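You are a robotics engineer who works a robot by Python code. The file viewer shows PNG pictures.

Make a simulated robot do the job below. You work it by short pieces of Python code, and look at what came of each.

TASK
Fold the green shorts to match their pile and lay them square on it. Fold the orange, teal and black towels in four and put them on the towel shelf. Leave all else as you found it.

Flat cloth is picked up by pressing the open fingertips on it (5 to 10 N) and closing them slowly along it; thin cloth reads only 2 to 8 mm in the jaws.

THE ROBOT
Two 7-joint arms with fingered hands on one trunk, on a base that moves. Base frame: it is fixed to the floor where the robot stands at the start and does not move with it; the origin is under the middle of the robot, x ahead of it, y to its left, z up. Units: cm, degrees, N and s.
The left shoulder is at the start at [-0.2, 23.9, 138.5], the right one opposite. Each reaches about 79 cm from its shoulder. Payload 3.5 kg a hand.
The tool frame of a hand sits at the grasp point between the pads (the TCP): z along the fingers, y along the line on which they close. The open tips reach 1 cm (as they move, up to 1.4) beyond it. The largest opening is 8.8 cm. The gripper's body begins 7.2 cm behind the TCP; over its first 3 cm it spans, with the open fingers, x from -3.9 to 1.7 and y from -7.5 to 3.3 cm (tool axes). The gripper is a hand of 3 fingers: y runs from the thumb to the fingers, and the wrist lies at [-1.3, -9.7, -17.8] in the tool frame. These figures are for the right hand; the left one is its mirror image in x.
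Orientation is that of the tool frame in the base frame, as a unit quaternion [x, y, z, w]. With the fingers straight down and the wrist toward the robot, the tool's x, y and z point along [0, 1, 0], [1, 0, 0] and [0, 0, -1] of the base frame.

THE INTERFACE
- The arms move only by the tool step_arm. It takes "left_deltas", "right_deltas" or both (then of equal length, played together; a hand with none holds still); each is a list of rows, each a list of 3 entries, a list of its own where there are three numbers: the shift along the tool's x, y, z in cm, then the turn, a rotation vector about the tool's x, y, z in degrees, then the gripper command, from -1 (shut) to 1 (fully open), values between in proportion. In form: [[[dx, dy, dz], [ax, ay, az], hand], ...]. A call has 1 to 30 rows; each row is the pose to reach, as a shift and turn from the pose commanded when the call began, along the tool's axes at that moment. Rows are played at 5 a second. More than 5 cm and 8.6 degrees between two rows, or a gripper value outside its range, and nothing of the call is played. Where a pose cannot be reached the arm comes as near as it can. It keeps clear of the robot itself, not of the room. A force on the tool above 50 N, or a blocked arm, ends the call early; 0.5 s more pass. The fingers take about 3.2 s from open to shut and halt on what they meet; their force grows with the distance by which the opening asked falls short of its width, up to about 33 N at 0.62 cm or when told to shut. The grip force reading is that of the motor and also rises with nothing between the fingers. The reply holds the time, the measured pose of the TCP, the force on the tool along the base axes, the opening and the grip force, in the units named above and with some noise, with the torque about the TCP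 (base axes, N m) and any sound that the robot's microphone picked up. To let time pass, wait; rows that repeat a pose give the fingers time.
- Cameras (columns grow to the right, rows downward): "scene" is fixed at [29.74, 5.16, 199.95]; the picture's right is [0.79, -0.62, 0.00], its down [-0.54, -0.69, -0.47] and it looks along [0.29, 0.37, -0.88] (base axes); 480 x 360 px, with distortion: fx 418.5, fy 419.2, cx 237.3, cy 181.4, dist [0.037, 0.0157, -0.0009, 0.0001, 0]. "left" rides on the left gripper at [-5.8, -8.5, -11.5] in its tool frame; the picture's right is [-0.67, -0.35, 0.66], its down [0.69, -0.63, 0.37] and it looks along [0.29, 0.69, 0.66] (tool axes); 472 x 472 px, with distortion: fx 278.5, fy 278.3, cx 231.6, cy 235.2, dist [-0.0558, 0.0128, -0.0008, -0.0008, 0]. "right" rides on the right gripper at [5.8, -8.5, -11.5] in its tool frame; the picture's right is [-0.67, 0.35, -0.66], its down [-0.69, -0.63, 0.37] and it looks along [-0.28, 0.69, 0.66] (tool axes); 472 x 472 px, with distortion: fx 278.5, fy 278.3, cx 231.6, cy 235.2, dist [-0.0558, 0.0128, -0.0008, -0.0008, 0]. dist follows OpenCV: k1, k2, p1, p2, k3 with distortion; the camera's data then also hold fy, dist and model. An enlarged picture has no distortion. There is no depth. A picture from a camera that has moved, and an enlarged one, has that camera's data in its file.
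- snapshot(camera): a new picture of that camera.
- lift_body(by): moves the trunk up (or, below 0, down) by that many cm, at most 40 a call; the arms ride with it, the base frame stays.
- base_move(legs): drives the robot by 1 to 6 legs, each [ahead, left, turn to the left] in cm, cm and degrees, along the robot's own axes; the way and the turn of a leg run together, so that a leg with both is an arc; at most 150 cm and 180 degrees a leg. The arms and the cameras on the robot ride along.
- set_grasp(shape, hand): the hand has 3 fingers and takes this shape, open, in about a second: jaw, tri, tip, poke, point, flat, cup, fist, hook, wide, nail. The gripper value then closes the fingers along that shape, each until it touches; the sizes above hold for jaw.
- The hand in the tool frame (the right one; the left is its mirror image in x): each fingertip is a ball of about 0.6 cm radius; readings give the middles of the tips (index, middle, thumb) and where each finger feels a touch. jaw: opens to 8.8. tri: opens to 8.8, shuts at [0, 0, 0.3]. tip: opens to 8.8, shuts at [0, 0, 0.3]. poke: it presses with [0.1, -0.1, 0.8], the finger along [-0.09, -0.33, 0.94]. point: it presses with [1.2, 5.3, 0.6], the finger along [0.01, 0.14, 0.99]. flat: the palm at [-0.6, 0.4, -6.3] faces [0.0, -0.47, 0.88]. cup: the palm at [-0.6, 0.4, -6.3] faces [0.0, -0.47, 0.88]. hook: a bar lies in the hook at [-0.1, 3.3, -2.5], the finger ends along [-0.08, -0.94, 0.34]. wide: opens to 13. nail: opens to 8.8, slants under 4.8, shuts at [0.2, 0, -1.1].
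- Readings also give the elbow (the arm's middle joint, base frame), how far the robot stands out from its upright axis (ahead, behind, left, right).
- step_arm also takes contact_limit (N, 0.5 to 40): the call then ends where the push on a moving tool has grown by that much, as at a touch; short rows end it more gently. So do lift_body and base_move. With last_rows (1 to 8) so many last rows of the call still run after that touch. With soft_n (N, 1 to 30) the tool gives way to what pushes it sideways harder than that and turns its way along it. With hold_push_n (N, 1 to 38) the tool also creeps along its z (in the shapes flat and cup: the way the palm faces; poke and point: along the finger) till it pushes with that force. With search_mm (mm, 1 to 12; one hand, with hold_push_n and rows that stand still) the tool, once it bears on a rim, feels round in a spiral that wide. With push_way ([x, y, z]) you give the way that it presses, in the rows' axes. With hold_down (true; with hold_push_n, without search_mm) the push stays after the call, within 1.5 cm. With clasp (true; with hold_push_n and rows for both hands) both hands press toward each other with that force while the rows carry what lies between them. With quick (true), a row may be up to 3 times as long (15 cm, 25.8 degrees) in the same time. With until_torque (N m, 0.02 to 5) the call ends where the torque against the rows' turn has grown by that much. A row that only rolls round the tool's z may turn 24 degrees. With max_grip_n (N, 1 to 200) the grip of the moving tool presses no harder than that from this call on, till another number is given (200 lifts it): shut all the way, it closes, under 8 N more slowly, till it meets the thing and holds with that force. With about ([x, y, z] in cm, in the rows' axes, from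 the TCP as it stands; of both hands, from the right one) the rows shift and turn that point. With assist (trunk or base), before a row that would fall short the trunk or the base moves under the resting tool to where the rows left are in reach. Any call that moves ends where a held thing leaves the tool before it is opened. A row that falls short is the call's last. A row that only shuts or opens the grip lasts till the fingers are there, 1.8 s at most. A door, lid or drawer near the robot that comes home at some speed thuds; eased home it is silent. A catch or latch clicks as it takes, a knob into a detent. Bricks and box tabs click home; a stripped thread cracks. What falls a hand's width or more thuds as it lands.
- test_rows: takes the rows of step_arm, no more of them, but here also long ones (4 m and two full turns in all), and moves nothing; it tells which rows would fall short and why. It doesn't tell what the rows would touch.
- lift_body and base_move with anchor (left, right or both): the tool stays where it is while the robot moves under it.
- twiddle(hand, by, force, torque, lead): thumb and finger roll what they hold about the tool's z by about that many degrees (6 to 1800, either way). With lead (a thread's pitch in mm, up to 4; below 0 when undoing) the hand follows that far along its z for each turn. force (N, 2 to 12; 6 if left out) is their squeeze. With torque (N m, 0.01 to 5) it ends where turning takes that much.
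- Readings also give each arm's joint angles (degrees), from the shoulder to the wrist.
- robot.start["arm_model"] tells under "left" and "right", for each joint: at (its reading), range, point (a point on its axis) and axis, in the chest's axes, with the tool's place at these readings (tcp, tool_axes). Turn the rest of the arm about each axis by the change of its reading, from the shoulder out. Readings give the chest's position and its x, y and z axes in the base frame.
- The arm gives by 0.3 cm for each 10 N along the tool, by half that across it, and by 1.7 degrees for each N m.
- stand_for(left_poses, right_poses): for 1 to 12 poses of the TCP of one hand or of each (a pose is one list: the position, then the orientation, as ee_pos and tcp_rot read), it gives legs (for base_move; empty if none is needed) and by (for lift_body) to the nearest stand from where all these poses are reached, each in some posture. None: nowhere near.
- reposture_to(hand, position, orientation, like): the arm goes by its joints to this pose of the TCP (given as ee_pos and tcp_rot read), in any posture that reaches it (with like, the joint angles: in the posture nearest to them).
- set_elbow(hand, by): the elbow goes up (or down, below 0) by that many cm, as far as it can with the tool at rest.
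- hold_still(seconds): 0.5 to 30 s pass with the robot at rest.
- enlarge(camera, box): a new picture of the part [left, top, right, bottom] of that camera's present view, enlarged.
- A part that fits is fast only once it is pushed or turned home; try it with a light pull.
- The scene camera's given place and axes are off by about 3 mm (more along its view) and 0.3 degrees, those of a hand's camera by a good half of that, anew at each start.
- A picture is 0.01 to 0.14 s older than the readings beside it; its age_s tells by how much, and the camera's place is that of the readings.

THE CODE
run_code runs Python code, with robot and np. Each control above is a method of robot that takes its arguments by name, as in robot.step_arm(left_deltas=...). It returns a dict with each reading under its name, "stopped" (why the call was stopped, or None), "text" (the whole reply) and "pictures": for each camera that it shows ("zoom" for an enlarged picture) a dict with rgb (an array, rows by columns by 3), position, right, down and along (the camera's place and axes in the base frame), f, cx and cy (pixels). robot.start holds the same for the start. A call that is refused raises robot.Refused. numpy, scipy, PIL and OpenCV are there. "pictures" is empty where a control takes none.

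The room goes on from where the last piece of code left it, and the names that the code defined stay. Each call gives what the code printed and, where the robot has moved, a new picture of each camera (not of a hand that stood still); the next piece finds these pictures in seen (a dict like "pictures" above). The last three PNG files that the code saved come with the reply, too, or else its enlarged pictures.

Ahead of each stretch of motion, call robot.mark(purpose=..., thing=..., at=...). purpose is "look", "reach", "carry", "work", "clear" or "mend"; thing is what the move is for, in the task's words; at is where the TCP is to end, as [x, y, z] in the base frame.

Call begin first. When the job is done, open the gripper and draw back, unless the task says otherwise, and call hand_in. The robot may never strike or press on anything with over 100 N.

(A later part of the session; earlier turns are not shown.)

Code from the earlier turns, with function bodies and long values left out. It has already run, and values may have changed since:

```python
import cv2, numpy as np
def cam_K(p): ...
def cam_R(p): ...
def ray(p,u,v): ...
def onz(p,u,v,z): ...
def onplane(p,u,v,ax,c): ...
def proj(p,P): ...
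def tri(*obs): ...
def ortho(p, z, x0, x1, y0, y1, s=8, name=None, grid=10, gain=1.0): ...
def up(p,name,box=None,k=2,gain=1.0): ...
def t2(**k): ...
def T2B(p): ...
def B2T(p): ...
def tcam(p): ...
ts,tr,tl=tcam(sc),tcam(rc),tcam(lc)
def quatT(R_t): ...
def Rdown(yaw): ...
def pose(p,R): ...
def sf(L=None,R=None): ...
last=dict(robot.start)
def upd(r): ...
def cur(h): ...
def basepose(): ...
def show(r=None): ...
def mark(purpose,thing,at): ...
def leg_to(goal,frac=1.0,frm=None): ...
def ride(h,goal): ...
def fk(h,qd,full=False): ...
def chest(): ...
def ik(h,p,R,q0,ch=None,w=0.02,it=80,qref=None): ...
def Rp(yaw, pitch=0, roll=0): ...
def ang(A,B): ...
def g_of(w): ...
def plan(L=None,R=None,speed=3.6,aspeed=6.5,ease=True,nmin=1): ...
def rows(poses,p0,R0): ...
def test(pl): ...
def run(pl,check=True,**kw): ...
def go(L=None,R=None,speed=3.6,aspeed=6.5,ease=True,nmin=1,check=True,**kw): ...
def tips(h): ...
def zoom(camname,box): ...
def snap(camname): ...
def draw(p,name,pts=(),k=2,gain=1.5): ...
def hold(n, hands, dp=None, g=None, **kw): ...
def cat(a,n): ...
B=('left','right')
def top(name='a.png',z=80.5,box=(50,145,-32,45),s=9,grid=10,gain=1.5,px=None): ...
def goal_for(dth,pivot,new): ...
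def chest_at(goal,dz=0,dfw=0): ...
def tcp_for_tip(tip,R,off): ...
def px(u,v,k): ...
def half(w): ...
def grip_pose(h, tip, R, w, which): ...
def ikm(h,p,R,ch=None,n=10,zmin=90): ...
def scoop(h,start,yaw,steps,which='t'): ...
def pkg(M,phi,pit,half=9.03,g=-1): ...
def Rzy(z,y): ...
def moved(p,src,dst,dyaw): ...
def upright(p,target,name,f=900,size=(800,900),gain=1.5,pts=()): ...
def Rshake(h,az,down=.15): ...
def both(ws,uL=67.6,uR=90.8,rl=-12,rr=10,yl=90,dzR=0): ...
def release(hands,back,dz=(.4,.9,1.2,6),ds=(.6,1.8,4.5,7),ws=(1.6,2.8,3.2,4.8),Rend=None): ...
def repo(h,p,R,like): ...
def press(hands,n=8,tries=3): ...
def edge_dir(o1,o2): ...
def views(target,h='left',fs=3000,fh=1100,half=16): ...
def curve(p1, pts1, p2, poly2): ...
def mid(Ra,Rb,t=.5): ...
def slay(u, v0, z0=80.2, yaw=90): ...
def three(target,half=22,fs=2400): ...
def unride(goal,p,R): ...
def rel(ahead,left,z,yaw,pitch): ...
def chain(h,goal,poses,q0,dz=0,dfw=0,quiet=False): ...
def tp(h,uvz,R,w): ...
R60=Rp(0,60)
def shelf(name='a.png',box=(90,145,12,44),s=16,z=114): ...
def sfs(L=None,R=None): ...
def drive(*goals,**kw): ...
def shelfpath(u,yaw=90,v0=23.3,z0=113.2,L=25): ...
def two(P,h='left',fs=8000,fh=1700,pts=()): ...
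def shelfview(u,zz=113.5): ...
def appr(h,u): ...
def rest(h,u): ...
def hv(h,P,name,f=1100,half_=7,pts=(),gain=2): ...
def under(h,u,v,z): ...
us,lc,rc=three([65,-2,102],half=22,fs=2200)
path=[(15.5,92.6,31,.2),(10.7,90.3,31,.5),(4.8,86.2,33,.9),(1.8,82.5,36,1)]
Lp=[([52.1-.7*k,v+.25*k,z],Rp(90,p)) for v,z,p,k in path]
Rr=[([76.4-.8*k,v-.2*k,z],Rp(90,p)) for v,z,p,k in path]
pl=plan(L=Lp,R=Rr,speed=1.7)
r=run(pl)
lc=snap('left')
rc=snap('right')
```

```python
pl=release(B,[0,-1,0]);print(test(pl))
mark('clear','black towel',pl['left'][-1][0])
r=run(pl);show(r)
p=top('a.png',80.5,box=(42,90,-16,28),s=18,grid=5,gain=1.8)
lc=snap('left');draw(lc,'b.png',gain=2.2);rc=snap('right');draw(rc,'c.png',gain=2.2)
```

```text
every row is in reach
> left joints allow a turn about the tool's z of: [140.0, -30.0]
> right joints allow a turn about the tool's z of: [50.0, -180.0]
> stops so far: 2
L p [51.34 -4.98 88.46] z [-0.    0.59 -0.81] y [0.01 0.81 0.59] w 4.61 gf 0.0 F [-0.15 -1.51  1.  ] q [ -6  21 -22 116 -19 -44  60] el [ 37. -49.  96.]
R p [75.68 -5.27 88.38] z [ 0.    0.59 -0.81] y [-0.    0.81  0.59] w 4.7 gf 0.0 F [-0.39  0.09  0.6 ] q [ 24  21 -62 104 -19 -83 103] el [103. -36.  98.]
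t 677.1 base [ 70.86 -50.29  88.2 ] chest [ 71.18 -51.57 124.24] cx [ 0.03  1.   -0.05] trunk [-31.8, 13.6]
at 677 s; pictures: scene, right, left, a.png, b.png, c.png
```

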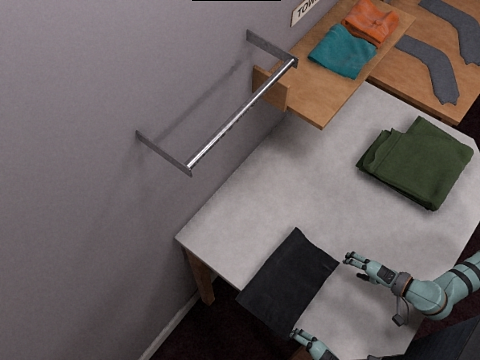

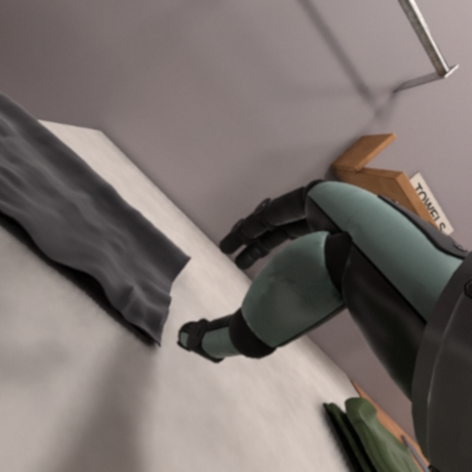

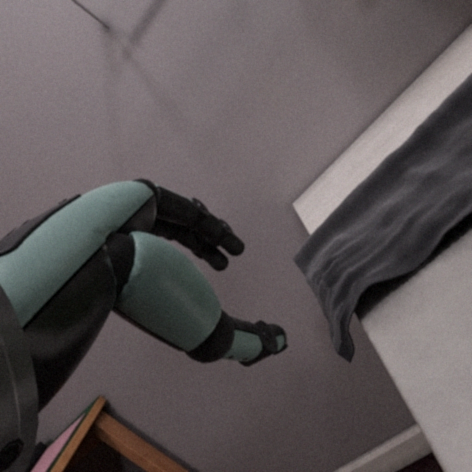

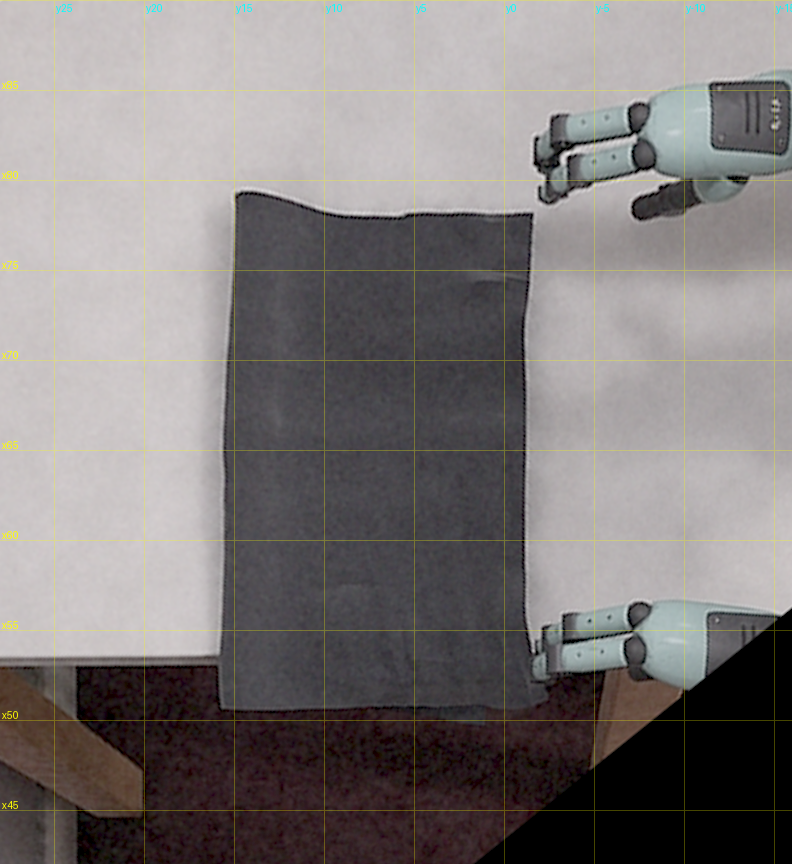

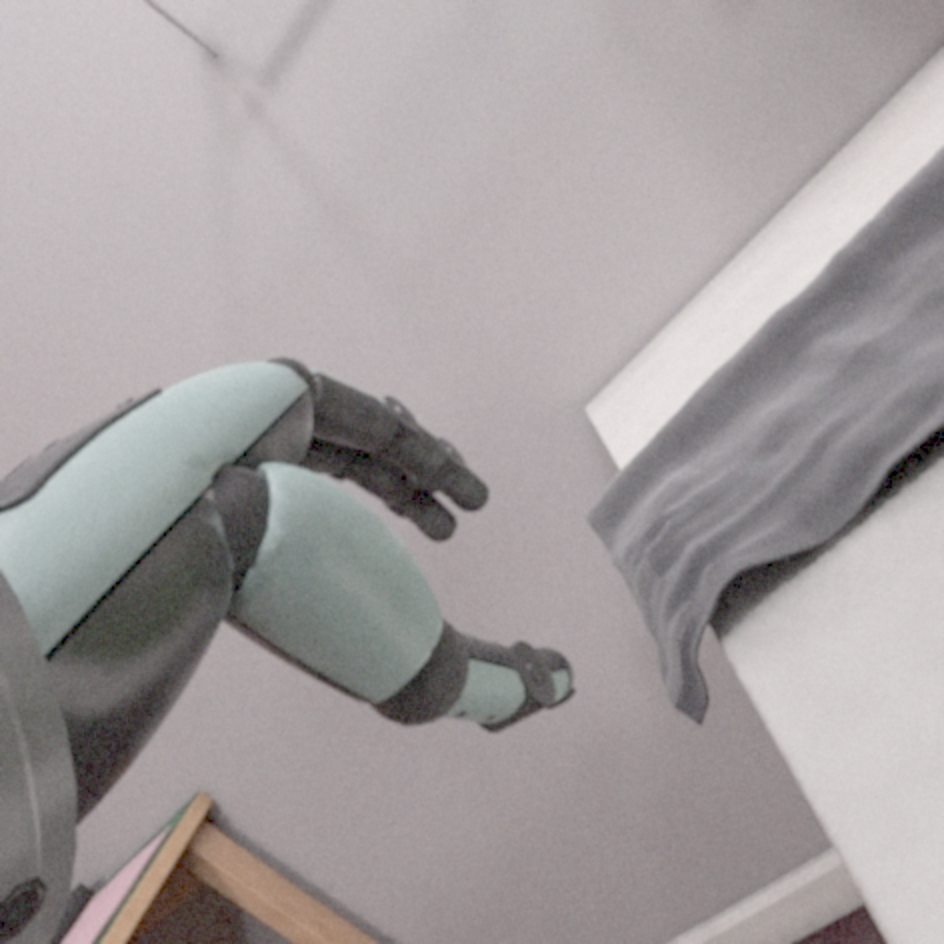

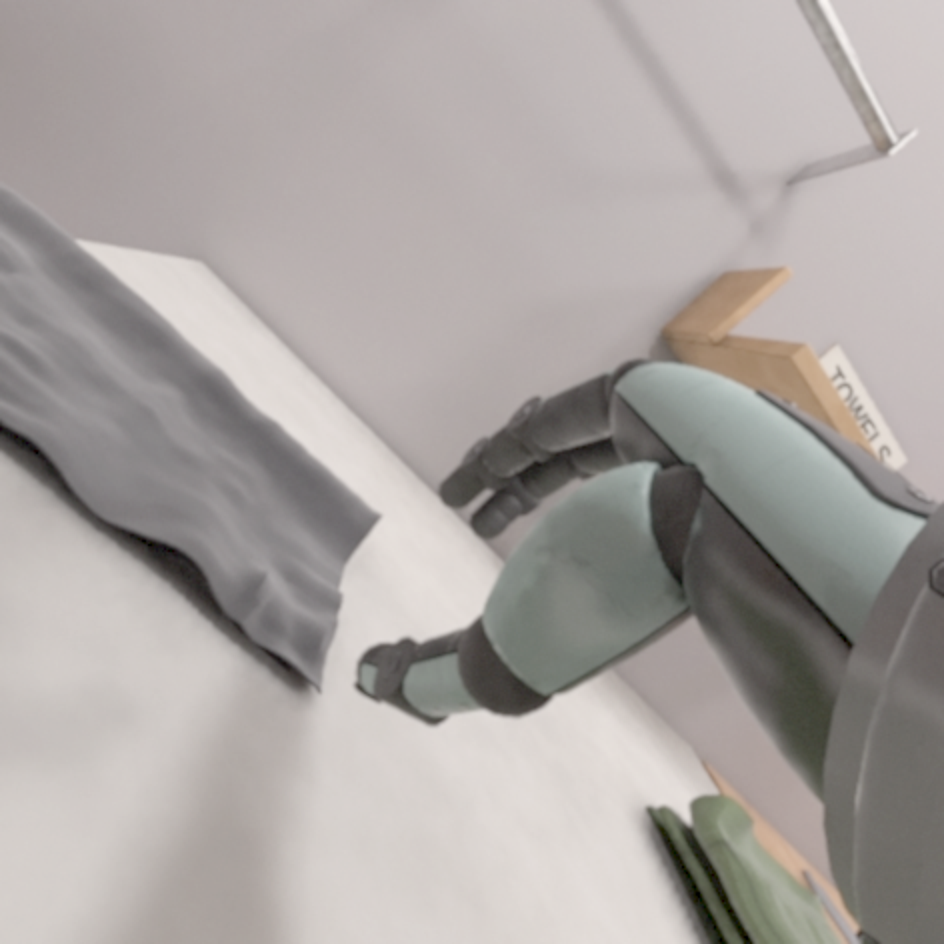

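```python
P=np.array([97,31,116]);uv=proj(ts,[P])[0]
zs=zoom('scene',[uv[0]-45,uv[1]-45,uv[0]+45,uv[1]+45]);us=upright(zs,P,'a.png',f=4200,size=(900,900),gain=1.6)
ur=hv('right',np.array([93,32,116]),'c.png',f=2500,half_=12)
ul=hv('left',np.array([51,5,79.5]),'b.png',f=1300,half_=9,gain=2.4)
for base in ([47.5,-48,60],[45,-45,60],[44,-43,58]):
    print(base)
    vs=7.2
    chain('left',base,[([45,vs,85],Rp(3,54)),tp('left',[47,vs,77.5],R60,5.8)[:2],tp('left',[52.35,vs,76.2],R60,5.8)[:2],tp('left',[52.8,vs,81.1],R60,.3)[:2],([58,vs,100],Rp(8,42)),([63,6,110],Rp(35,30)),([66,10,114.5],Rp(90,28))],[8,60,-45,85,-7,54,23])
```

```text
[47.5, -48, 60]
   [45.   7.2 85. ] [ 24.  52. -51.  55. -16.  76.  24.] 0.0 0.0 el [ 16. -13. 106.]
   [48.5  7.2 80.7] [ 37.  30. -60.  11. -25. 108.   8.] 0.4 1.2 el [ 29. -12. 103.]
   [53.9  7.2 79.4] [ 39.  25. -61.  11. -20.  99.  11.] 1.0 2.8 el [ 32. -12. 102.]
   [53.   7.2 81.9] [ 39.  27. -59.  13. -23. 103.  11.] 0.0 0.1 el [ 31. -12. 103.]
   [ 58.    7.2 100. ] [ 41.  67. -57.  96.  -3.  19.  62.] 0.0 0.0 el [ 15.  -7. 116.]
   [ 63   6 110] [ 54.  63. -50. 118.  42. -53.  71.] 0.0 0.0 el [ 20.  -5. 119.]
   [ 66.   10.  114.5] [  53.    3.  -17.   96.    9. -123.   85.] 0.0 0.0 el [ 44. -13. 107.]
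[45, -45, 60]
   [45.   7.2 85. ] [ 20.  53. -49.  65. -13.  67.  25.] 0.0 0.0 el [ 12. -11. 106.]
   [48.5  7.2 80.7] [ 30.  36. -54.  34. -21.  91.  13.] 0.0 0.0 el [ 22. -10. 102.]
   [53.9  7.2 79.4] [ 38.  22. -58.  11. -23.  99.   9.] 0.1 0.3 el [ 30. -10. 102.]
   [53.   7.2 81.9] [ 31.  35. -54.  39. -18.  81.  17.] 0.0 0.1 el [ 23. -10. 102.]
   [ 58.    7.2 100. ] [ 42.  65. -58. 102.   4.  10.  59.] 0.0 0.0 el [ 13.  -4. 115.]
   [ 63   6 110] [ 53.  56. -47. 120.  42. -63.  73.] 0.0 0.0 el [ 20.  -2. 116.]
   [ 66.   10.  114.5] [  54.   -0.  -20.   95.    9. -127.   90.] 0.0 0.0 el [ 44. -12. 107.]
[44, -43, 58]
   [45.   7.2 85. ] [ 15.  55. -47.  73. -10.  61.  23.] 0.0 0.0 el [ 10.  -9. 106.]
   [48.5  7.2 80.7] [ 23.  40. -51.  47. -18.  82.  14.] 0.0 0.0 el [ 18.  -9. 102.]
   [53.9  7.2 79.4] [ 29.  31. -53.  36. -18.  82.  13.] 0.0 0.0 el [ 24.  -8. 101.]
   [53.   7.2 81.9] [ 26.  38. -51.  50. -15.  74.  18.] 0.0 0.0 el [ 20.  -8. 102.]
   [ 58.    7.2 100. ] [ 37.  66. -54. 107.   8.   5.  56.] 0.0 0.0 el [ 12.  -2. 114.]
   [ 63   6 110] [ 50.  54. -44. 124.  42. -71.  76.] 0.0 0.0 el [ 20.   1. 114.]
   [ 66.   10.  114.5] [  53.   -2.  -20.   97.    9. -132.   92.] 0.0 0.0 el [ 44. -10. 106.]
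at 677 s; pictures: a.png, c.png, b.png
```

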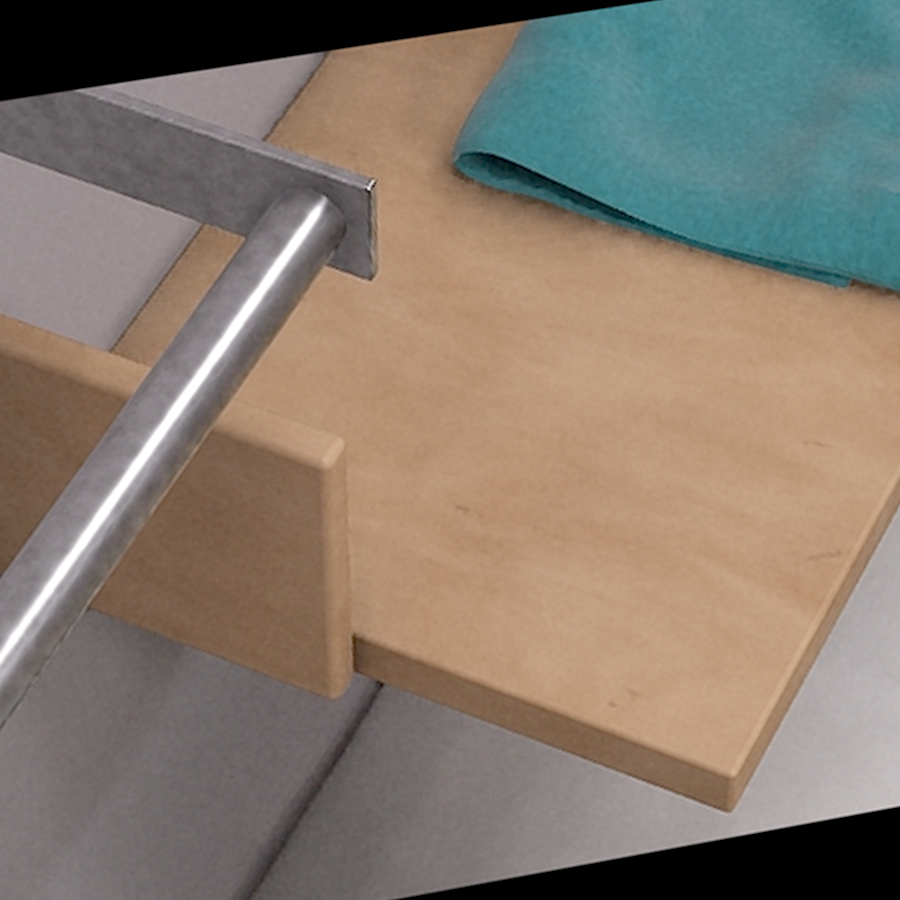

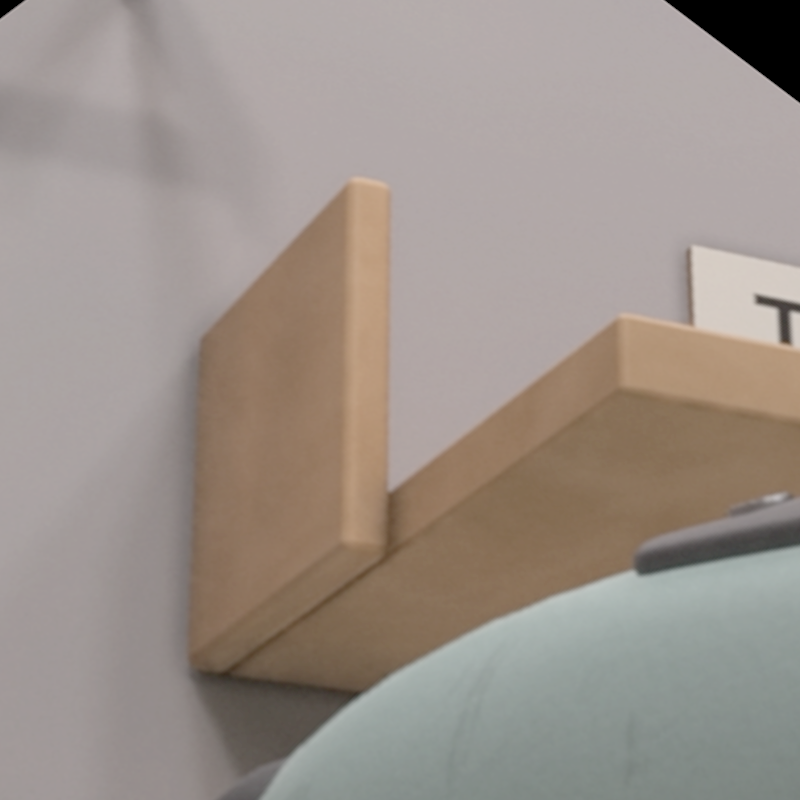

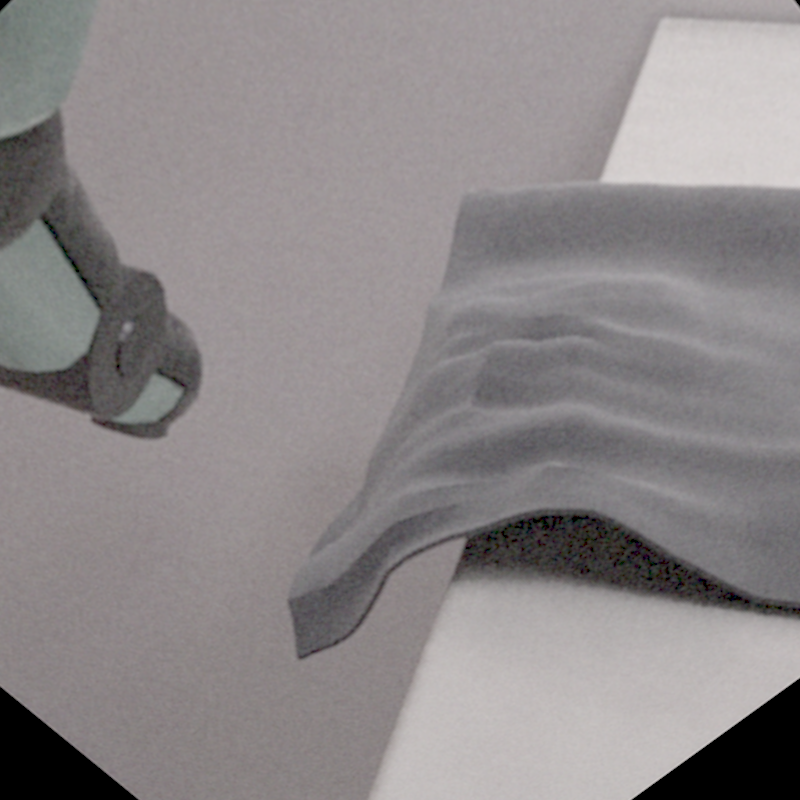

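```python
print('cheek top inner',tri((us,345,440),(ur,390,185)),'shelf corner',tri((us,733,778),(ur,620,316)))
print('teal',[onz(us,*a,113.5).round(1) for a in [(465,180),(600,222),(845,287)]])
pk=rel(42,-22,102,0,34)
mark('clear','black towel',pk[0])
r=go(R=[(pk[0],pk[1],g_of(4.6))]);
goal=[44.5,-43.5,58]
mark('reach','black towel',ride('left',goal))
r=drive([58,-53.5,74],goal)
vs=7.1
q=chain('left',basepose(),[([44.5,vs,86],Rp(3,54))],[8,60,-45,85,-7,54,23])
q0=np.array(last['left_joint angles']);c,C=chest()
for t in np.linspace(0,1,9):
    P,Rt=fk('left',q0+(q-q0)*t);P=C@P+c;Rt=C@Rt;print(P.round(1),(P+Rt@[0,-3,.3]).round(1))
```

```text
cheek top inner (array([ 92.2 ,  31.36, 121.27]), [0.24, 0.24]) shelf corner (array([ 92.41,  20.46, 113.23]), [0.16, 0.16])
teal [array([108.6,  36.2, 113.5]), array([108.8,  32. , 113.5]), array([109.5,  24.6, 113.5])]
> right joints allow a turn about the tool's z of: [80.0, -80.0]
> stops so far: 2
L p [50.8   5.52 88.41] z [ 0.29  0.51 -0.81] y [0.41 0.7  0.59] w 4.64 gf 0.1 F [ 0.46 -1.55  1.2 ] q [ -6  21 -22 116 -20 -44  60] el [ 16. -25.  96.]
R p [ 85.66 -19.63 101.99] z [ 0.3   0.48 -0.83] y [0.44 0.7  0.56] w 4.61 gf 0.0 F [0.09 0.39 1.1 ] q [ 14  57 -38 142  11 -86  96] el [ 91. -60. 107.]
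t 682.0 base [ 45.29 -44.03  57.7 ] chest [ 44.38 -44.73 124.33] cx [ 0.53  0.84 -0.05] trunk [-31.9, 13.6]
> stops so far: 2
   [44.5  7.1 86. ] [ 14.  57. -46.  74.  -9.  62.  24.] 0.0 0.0 el [ 10. -10. 107.]
[50.8  5.5 88.6] [49.7  3.5 86.6]
[53.5  4.5 87. ] [52.   2.9 84.9]
[55.   3.5 85.4] [53.3  2.2 83.3]
[55.3  2.8 84.1] [53.5  1.8 82. ]
[54.6  2.4 83.2] [52.7  1.7 81. ]
[53.   2.7 82.9] [51.2  2.2 80.5]
[50.7  3.6 83.1] [49.   3.3 80.7]
[47.8  5.1 84.1] [46.2  4.9 81.6]
[44.5  7.1 86. ] [43.   7.  83.4]
at 682 s; pictures: scene, right, left
```

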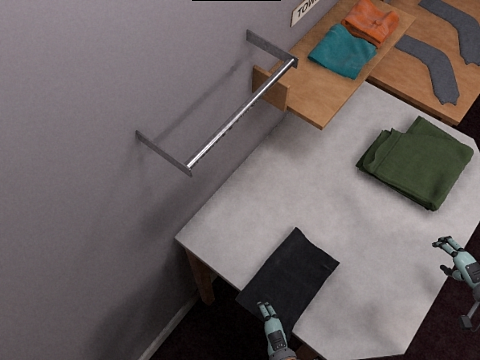

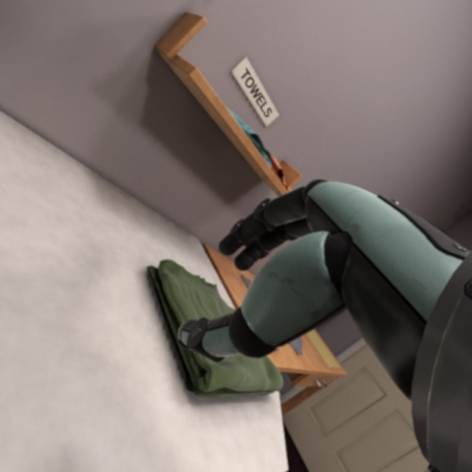

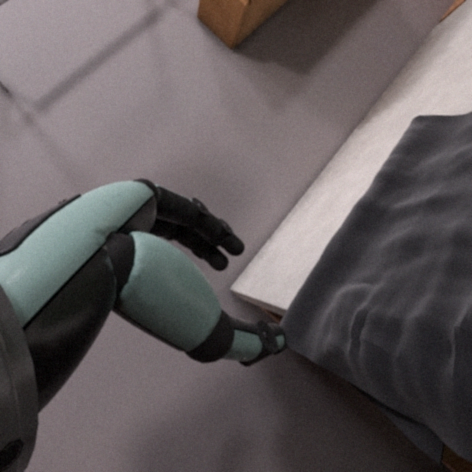

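```python
pl=plan(L=[([47.5,6.3,88.5],mid(cur('left')[1],Rp(3,54)),g_of(5.2)),([44.5,vs,85],Rp(3,54),g_of(5.8))],aspeed=6);print(test(pl))
chain('left',basepose(),[a[:2] for a in pl['left']],last['left_joint angles'])
for zz in (90,92):
    q=chain('left',basepose(),[([43,vs,zz],Rp(5,52))],[8,60,-45,85,-7,54,23])
    for t in np.linspace(0,1,9):
        P,Rt=fk('left',q0+(q-q0)*t);P=C@P+c;Rt=C@Rt;print(P.round(1),(P+Rt@[0,-3,.3]).round(1))
```

```text
every row is in reach
   [50.5  5.6 88.4] [ -7.  24. -21. 116. -19. -40.  61.] 0.0 0.0 el [ 15. -25.  96.]
   [49.9  5.7 88.5] [ -7.  30. -21. 115. -18. -32.  61.] 0.0 0.0 el [ 13. -23.  98.]
   [49.2  5.9 88.5] [ -7.  35. -21. 113. -18. -22.  61.] 0.0 0.0 el [ 11. -22.  99.]
   [48.5  6.1 88.5] [ -7.  39. -21. 111. -20. -12.  60.] 0.0 0.0 el [ 10. -21. 100.]
   [47.8  6.2 88.5] [ -7.  42. -20. 107. -21.  -0.  59.] 0.0 0.0 el [  9. -20. 101.]
   [47.1  6.4 88.4] [ -6.  45. -20. 103. -23.  11.  57.] 0.0 0.0 el [  8. -19. 102.]
   [46.5  6.6 88. ] [ -5.  46. -20.  97. -25.  23.  53.] 0.0 0.0 el [  8. -18. 102.]
   [45.9  6.7 87.3] [ -2.  47. -21.  91. -28.  36.  49.] 0.0 0.0 el [  9. -17. 103.]
   [45.2  6.9 86.3] [  1.  47. -23.  82. -30.  49.  44.] 0.0 0.0 el [ 10. -15. 103.]
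   [44.7  7.  85.4] [  6.  47. -26.  74. -32.  60.  38.] 0.0 0.0 el [ 11. -14. 103.]
   [44.5  7.1 85. ] [  7.  47. -27.  71. -33.  65.  36.] 0.0 0.0 el [ 11. -13. 103.]
   [43.   7.1 90. ] [ 10.  65. -42.  86.  -4.  54.  27.] 0.0 0.0 el [  7. -10. 110.]
[50.8  5.5 88.6] [49.7  3.5 86.6]
[52.8  4.7 87.6] [51.3  3.1 85.5]
[53.7  4.  86.6] [52.   2.7 84.5]
[53.6  3.4 85.9] [51.8  2.4 83.7]
[52.7  3.1 85.5] [50.9  2.4 83.3]
[51.1  3.4 85.6] [49.2  2.8 83.3]
[48.8  4.1 86.4] [47.   3.8 84. ]
[46.1  5.4 87.8] [44.4  5.2 85.3]
[43.   7.1 90. ] [41.4  7.  87.5]
   [43.   7.1 92. ] [  9.  68. -41.  90.  -2.  51.  29.] 0.0 0.0 el [  6. -10. 111.]
[50.8  5.5 88.6] [49.7  3.5 86.6]
[52.6  4.8 87.8] [51.1  3.2 85.8]
[53.4  4.2 87.2] [51.7  2.8 85. ]
[53.3  3.6 86.7] [51.5  2.6 84.5]
[52.3  3.4 86.6] [50.5  2.7 84.4]
[50.7  3.7 87. ] [48.9  3.1 84.7]
[48.5  4.4 88. ] [46.7  4.  85.6]
[45.9  5.5 89.6] [44.2  5.3 87.1]
[43.   7.1 92. ] [41.4  7.  89.5]
at 682 s; pictures: scene
```

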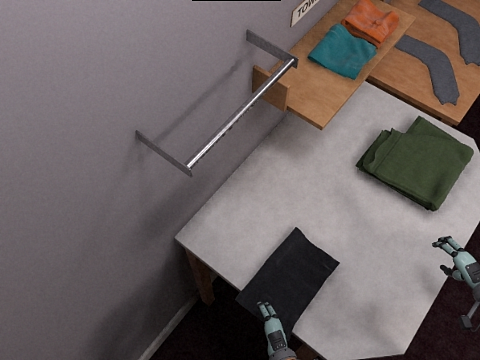

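```python
W=[([47.5,6.3,88.5],mid(cur('left')[1],Rp(3,54)),g_of(5.2)),([44.8,vs,84.5],Rp(2,56),g_of(5.8))]
print(test(plan(L=W+[tp('left',[47,vs,77.5],R60,5.8),tp('left',[52.35,vs,76.4],R60,5.8),tp('left',[52.8,vs,81.1],R60,.3)])))
mark('reach','black towel',W[-1][0])
r=go(L=W,aspeed=6);show(r)
P=np.array([51,7,79.5])
ul=hv('left',P,'b.png',f=800,half_=10,gain=2.4,pts=tips('left'))
uv=proj(ts,[P])[0];x0=uv[0]-40;y0=min(uv[1]-40,280);us=upright(zoom('scene',[x0,y0,x0+80,y0+80]),P,'a.png',f=4500,size=(900,700),gain=2.4)
```

```text
every row is in reach
> left joints allow a turn about the tool's z of: [210.0, -180.0]
> stops so far: 2
L p [44.95  7.1  84.55] z [ 0.83  0.03 -0.56] y [0.56 0.02 0.83] w 5.68 gf 0.1 F [ 1.19 -1.92  0.5 ] q [  9  45 -28  67 -34  70  33] el [ 12. -13. 102.]
R p [ 85.71 -19.71 102.  ] z [ 0.3   0.48 -0.83] y [0.44 0.7  0.56] w 4.61 gf 0.0 F [-0.38  1.01  0.2 ] q [ 14  57 -38 142  11 -86  96] el [ 91. -60. 107.]
t 685.5 base [ 45.29 -44.04  57.7 ] chest [ 44.46 -44.8  124.33] cx [ 0.53  0.84 -0.05] trunk [-31.9, 13.6]
at 685 s; pictures: scene, left, b.png, a.png
```

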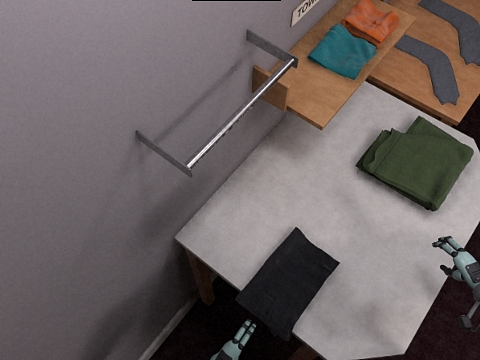

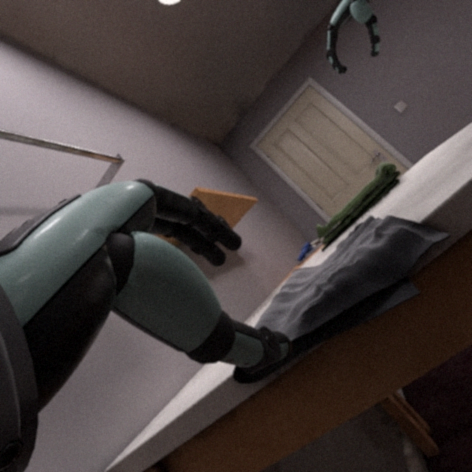

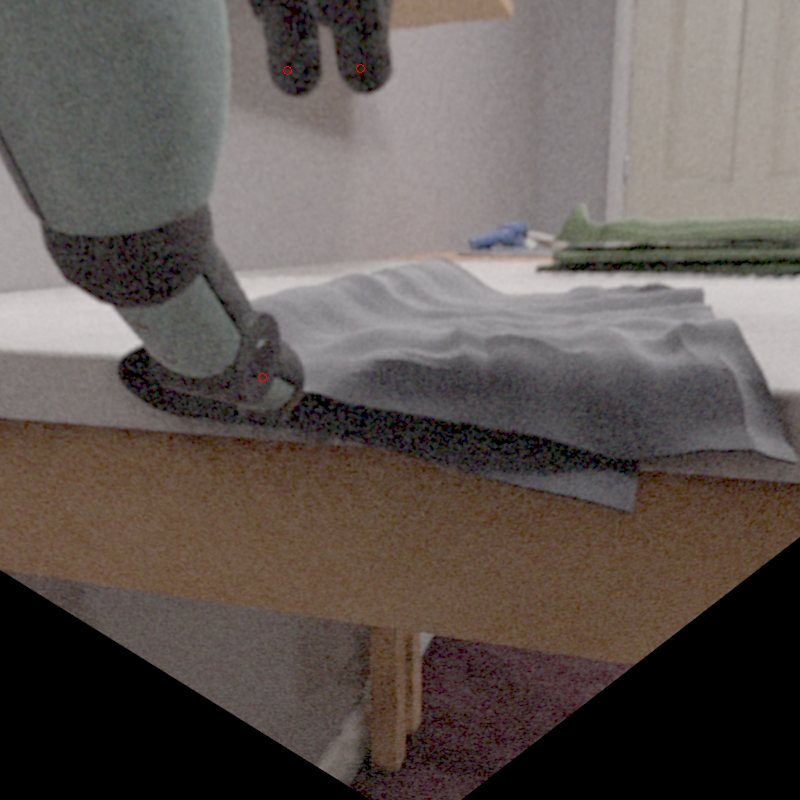

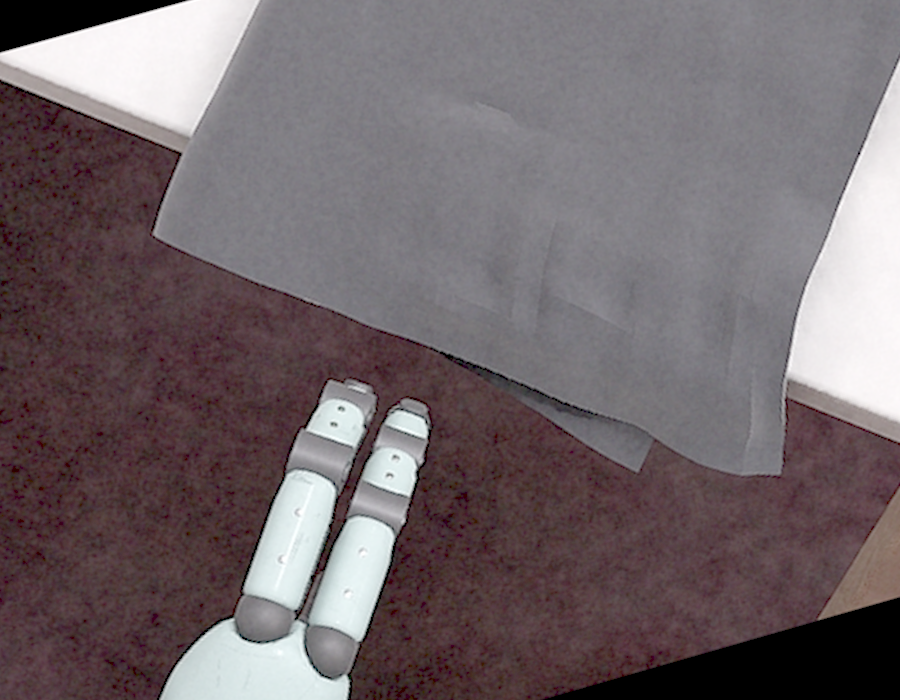

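```python
print('low corner',tri((us,640,471),(ul,632,513)),'top corner',tri((us,780,474),(ul,797,462)))
print('top edge');a=curve(ul,[(310,393),(400,410),(470,425),(550,440),(620,460),(700,455),(750,450)],us,[(152,235),(290,296),(430,347),(540,395),(640,428),(700,465),(745,475),(780,474)])
print('low edge');a=curve(ul,[(450,463),(520,485),(580,500)],us,[(430,347),(500,392),(570,435),(640,471)])
for a in [(345,437),(400,452)]: print([onplane(ul,*a,0,u).round(1) for u in (50.5,51,51.5)])
print('table edge',[onplane(ul,*a,0,53.3).round(1) for a in [(50,352),(50,418),(790,400),(790,483)]])
```

```text
low corner (array([50.3 ,  0.93, 77.2 ]), [0.09, 0.09]) top corner (array([51.46, -2.73, 78.51]), [0.16, 0.16])
top edge
(310, 393) [362. 322.] [50.8  9.5 79.6] [0.01, 0.01]
(400, 410) [449. 355.] [50.9  7.  79.2] [0.01, 0.01]
(470, 425) [513. 383.] [50.9  5.1 79. ] [0.02, 0.02]
(550, 440) [585. 410.] [51.   3.  78.7] [0.02, 0.02]
(620, 460) [646. 432.] [51.2  1.2 78.3] [0.02, 0.02]
(700, 455) [706. 466.] [50.9 -0.6 78.6] [0.01, 0.01]
(750, 450) [747. 475.] [51.1 -1.8 78.8] [0.01, 0.01]
low edge
(450, 463) [495. 389.] [50.7  5.5 77.9] [0.0, 0.0]
(520, 485) [556. 426.] [50.5  3.6 77.6] [0.0, 0.0]
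(580, 500) [604. 452.] [50.4  2.1 77.4] [0.01, 0.01]
[array([50.5,  8.4, 78.5]), array([51. ,  8.6, 78.3]), array([51.5,  8.8, 78.2])]
[array([50.5,  6.8, 78.2]), array([51.,  7., 78.]), array([51.5,  7.2, 77.9])]
table edge [array([53.3, 20.3, 79.9]), array([53.3, 20.5, 77.5]), array([53.3, -2.9, 79.7]), array([53.3, -3.1, 77.4])]
at 685 s; pictures: none, as the robot has not moved
```

```python
vc=-1.2
W=[tp('left',[46.5,1.5,78.6],R60,5.8),tp('left',[49.5,vc,77.0],R60,5.8),tp('left',[52.35,vc,77.2],R60,5.4),tp('left',[52.45,vc,79.2],R60,4.2),tp('left',[52.45,vc,80.7],R60,3.0),tp('left',[52.7,vc,81.1],R60,2.6)]
pl=plan(L=W,speed=1.5,aspeed=4);print(len(pl['left']),test(pl))
mark('mend','black towel',W[-1][0])
r=run(pl);show(r)
def edgeview(P):
    P=np.array(P,float)
    ul=hv('left',P,'b.png',f=900,half_=8,gain=2.4)
    uv=proj(ts,[[52,7,80]])[0];x0=uv[0]-40;y0=min(uv[1]-40,280);us=upright(zoom('scene',[x0,y0,x0+80,y0+80]),[52,7,80],'a.png',f=4500,size=(900,700),gain=2.4,pts=tips('left'))
    return us,ul
us,ul=edgeview([52,vc,81])
```

```text
13 every row is in reach
> left joints allow a turn about the tool's z of: [190.0, -160.0]
> stops so far: 2
L p [53.42 -1.21 82.87] z [ 0.86  0.   -0.5 ] y [ 0.5  -0.    0.86] w 2.73 gf 0.1 F [-0.33 -0.95  1.1 ] q [  6  34 -30  75 -37  60  31] el [ 15. -17.  98.]
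R p [ 85.74 -19.74 102.  ] z [ 0.3   0.48 -0.83] y [0.44 0.7  0.56] w 4.61 gf 0.0 F [-0.88  0.62  0.5 ] q [ 14  57 -38 142  11 -86  96] el [ 91. -60. 107.]
t 688.7 base [ 45.3  -44.04  57.7 ] chest [ 44.48 -44.82 124.32] cx [ 0.53  0.84 -0.05] trunk [-31.9, 13.6]
at 689 s; pictures: scene, left, b.png, a.png
```

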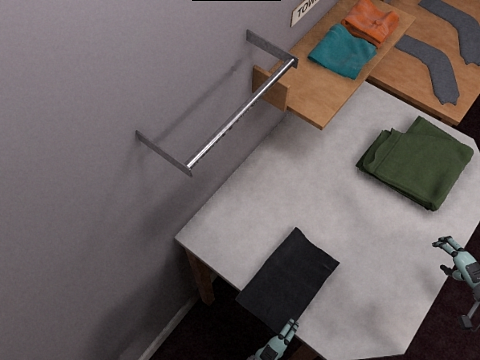

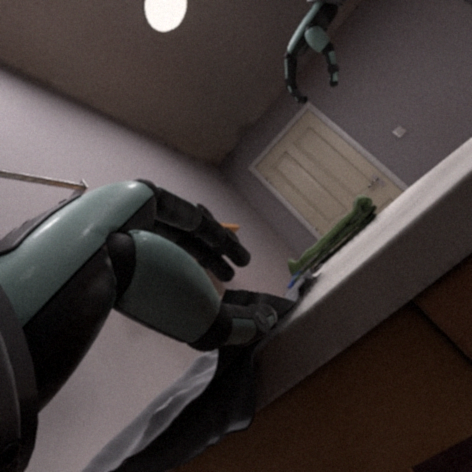

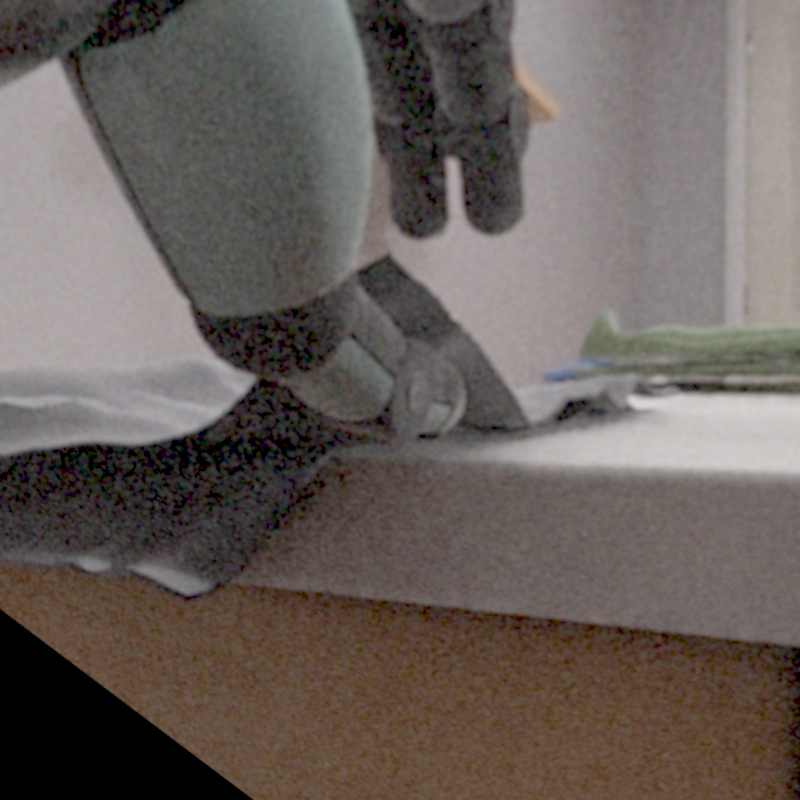

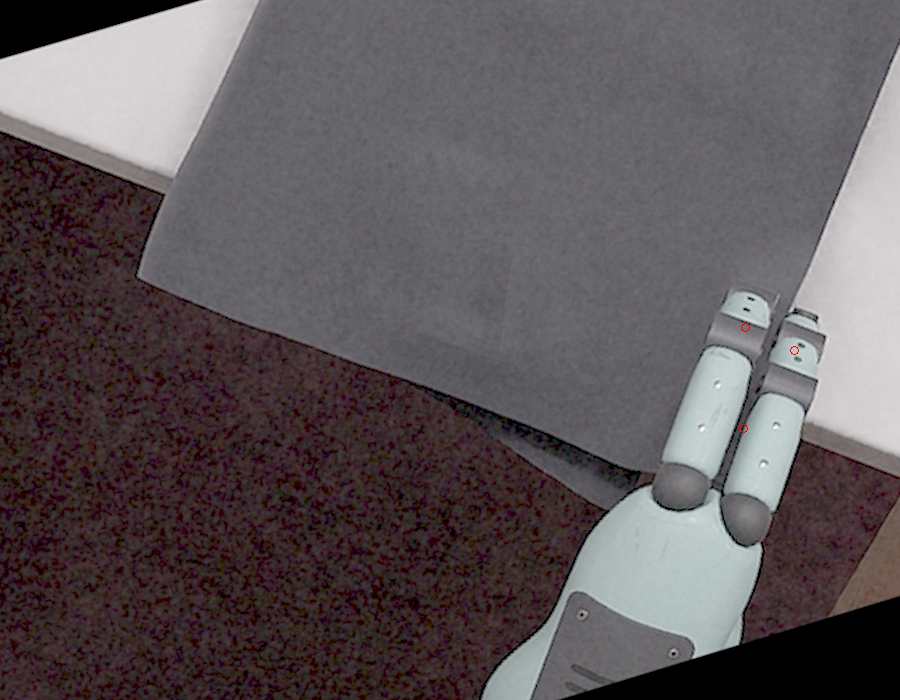

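```python
print('low near edge at table edge',onplane(ul,335,450,0,53.3).round(1),'top corner',[onplane(ul,388,256,0,u).round(1) for u in (51.5,52)])
tt=[52.7,vc,81.1]
Lc=[tp('left',tt,R60,w) for w in (1.8,1.0,0.3)]+[(tp('left',tt,R60,0.2)[0],R60,-1)]
pl=cat(plan(L=Lc,speed=.35),3)
r=run(pl,max_grip_n=13);show(r)
us,ul=edgeview([52,vc,81])
```

```text
low near edge at table edge [53.3  0.7 80.1] top corner [array([51.5, -1.2, 83.2]), array([52. , -1. , 83.3])]
> left joints allow a turn about the tool's z of: [190.0, -170.0]
> stops so far: 2
L p [52.83 -1.24 81.91] z [ 0.87 -0.   -0.5 ] y [0.5  0.   0.87] w 0.0 gf 13.2 F [ 0.98 -2.39  1.4 ] q [  6  33 -30  72 -37  63  29] el [ 16. -17.  98.]
R p [ 85.75 -19.73 101.97] z [ 0.3   0.48 -0.83] y [0.44 0.7  0.56] w 4.61 gf 0.1 F [-1.2   0.59  0.5 ] q [ 14  57 -38 142  11 -86  96] el [ 91. -60. 107.]
t 692.2 base [ 45.29 -44.04  57.7 ] chest [ 44.48 -44.83 124.32] cx [ 0.53  0.84 -0.05] trunk [-31.9, 13.6]
at 692 s; pictures: scene, left, b.png, a.png
```

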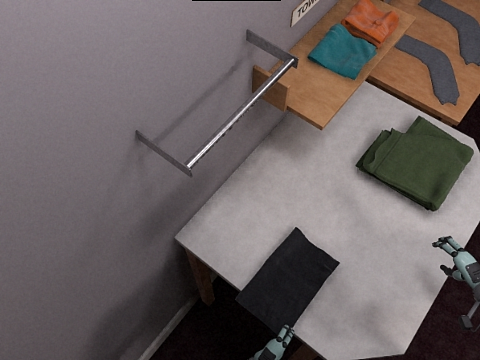

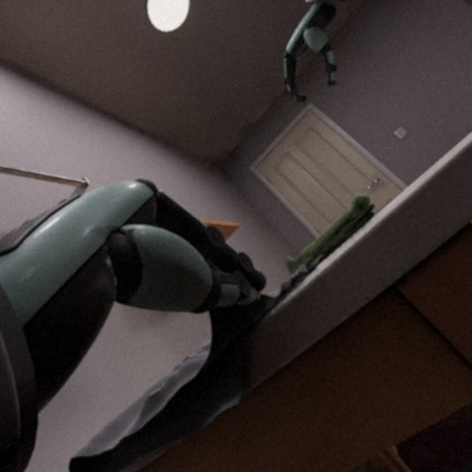

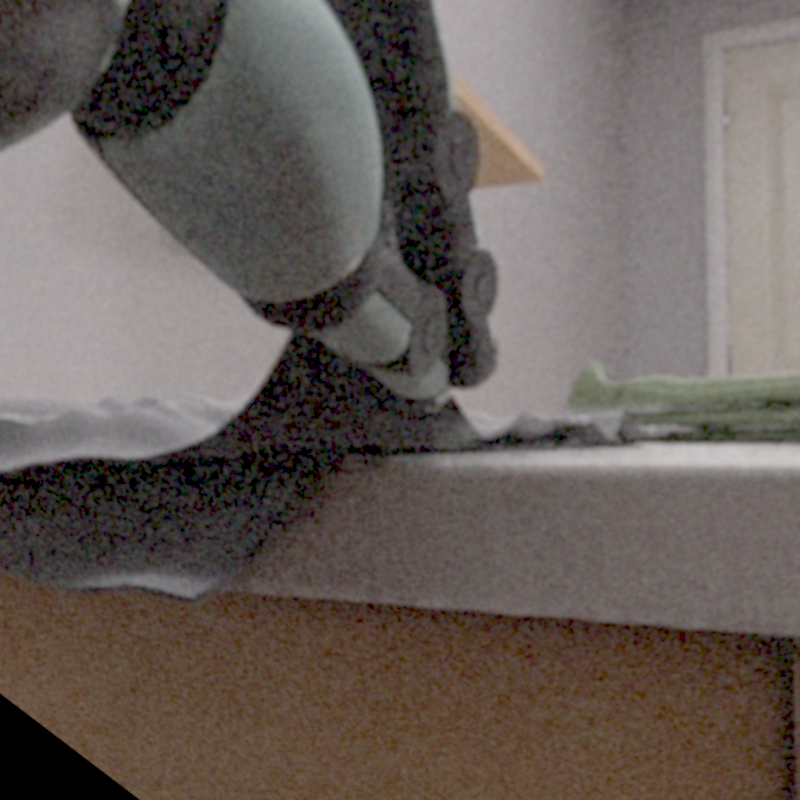

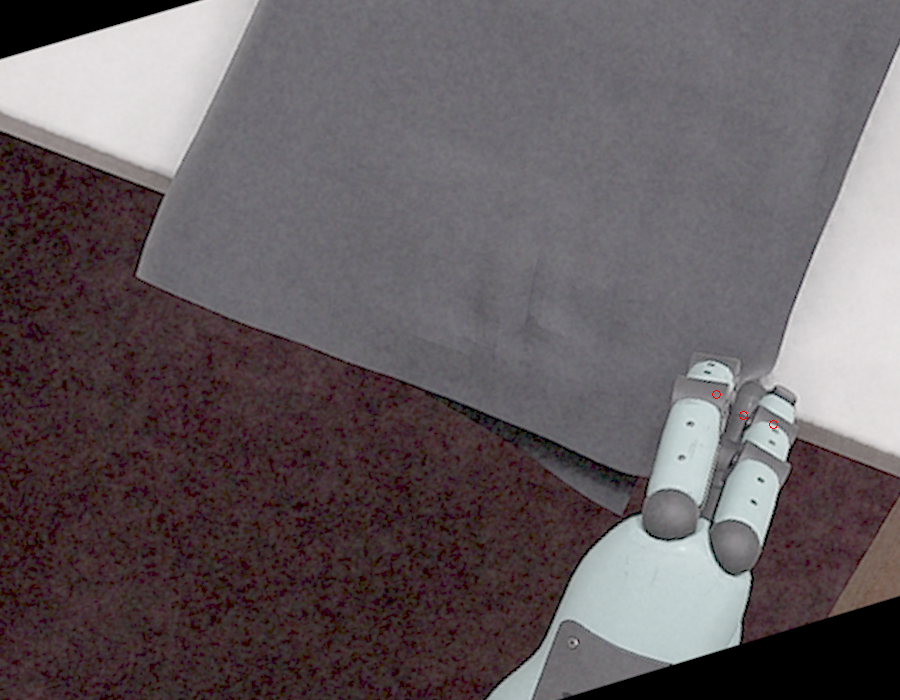

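```python
W=[([52.9,.8,85],Rp(-2,60)),([53.1,4.4,86.2],Rp(-4,60)),([52.7,2.6,83.8],Rp(-4,60)),([52.4,1.2,82.3],Rp(-4,60))]
mark('work','black towel',W[-1][0])
r=go(L=W,speed=1.3);show(r)
us,ul=edgeview([52,1,81])
p=top('c.png',80.5,box=(42,90,-16,28),s=18,grid=5,gain=1.8)
```

```text
> left joints allow a turn about the tool's z of: [200.0, -190.0]
> stops so far: 2
L p [52.33  1.18 82.28] z [ 0.86 -0.06 -0.5 ] y [ 0.5  -0.03  0.87] w 0.0 gf 12.9 F [ 0.34 -2.03  1.9 ] q [ 12  35 -32  65 -38  70  29] el [ 17. -14.  99.]
R p [ 85.74 -19.74 102.  ] z [ 0.3   0.48 -0.83] y [0.44 0.7  0.56] w 4.61 gf 0.1 F [-1.15  0.37  0.4 ] q [ 14  57 -38 142  11 -86  96] el [ 91. -60. 107.]
t 694.8 base [ 45.29 -44.04  57.7 ] chest [ 44.48 -44.82 124.32] cx [ 0.53  0.84 -0.05] trunk [-31.9, 13.6]
at 695 s; pictures: scene, left, b.png, a.png, c.png
```

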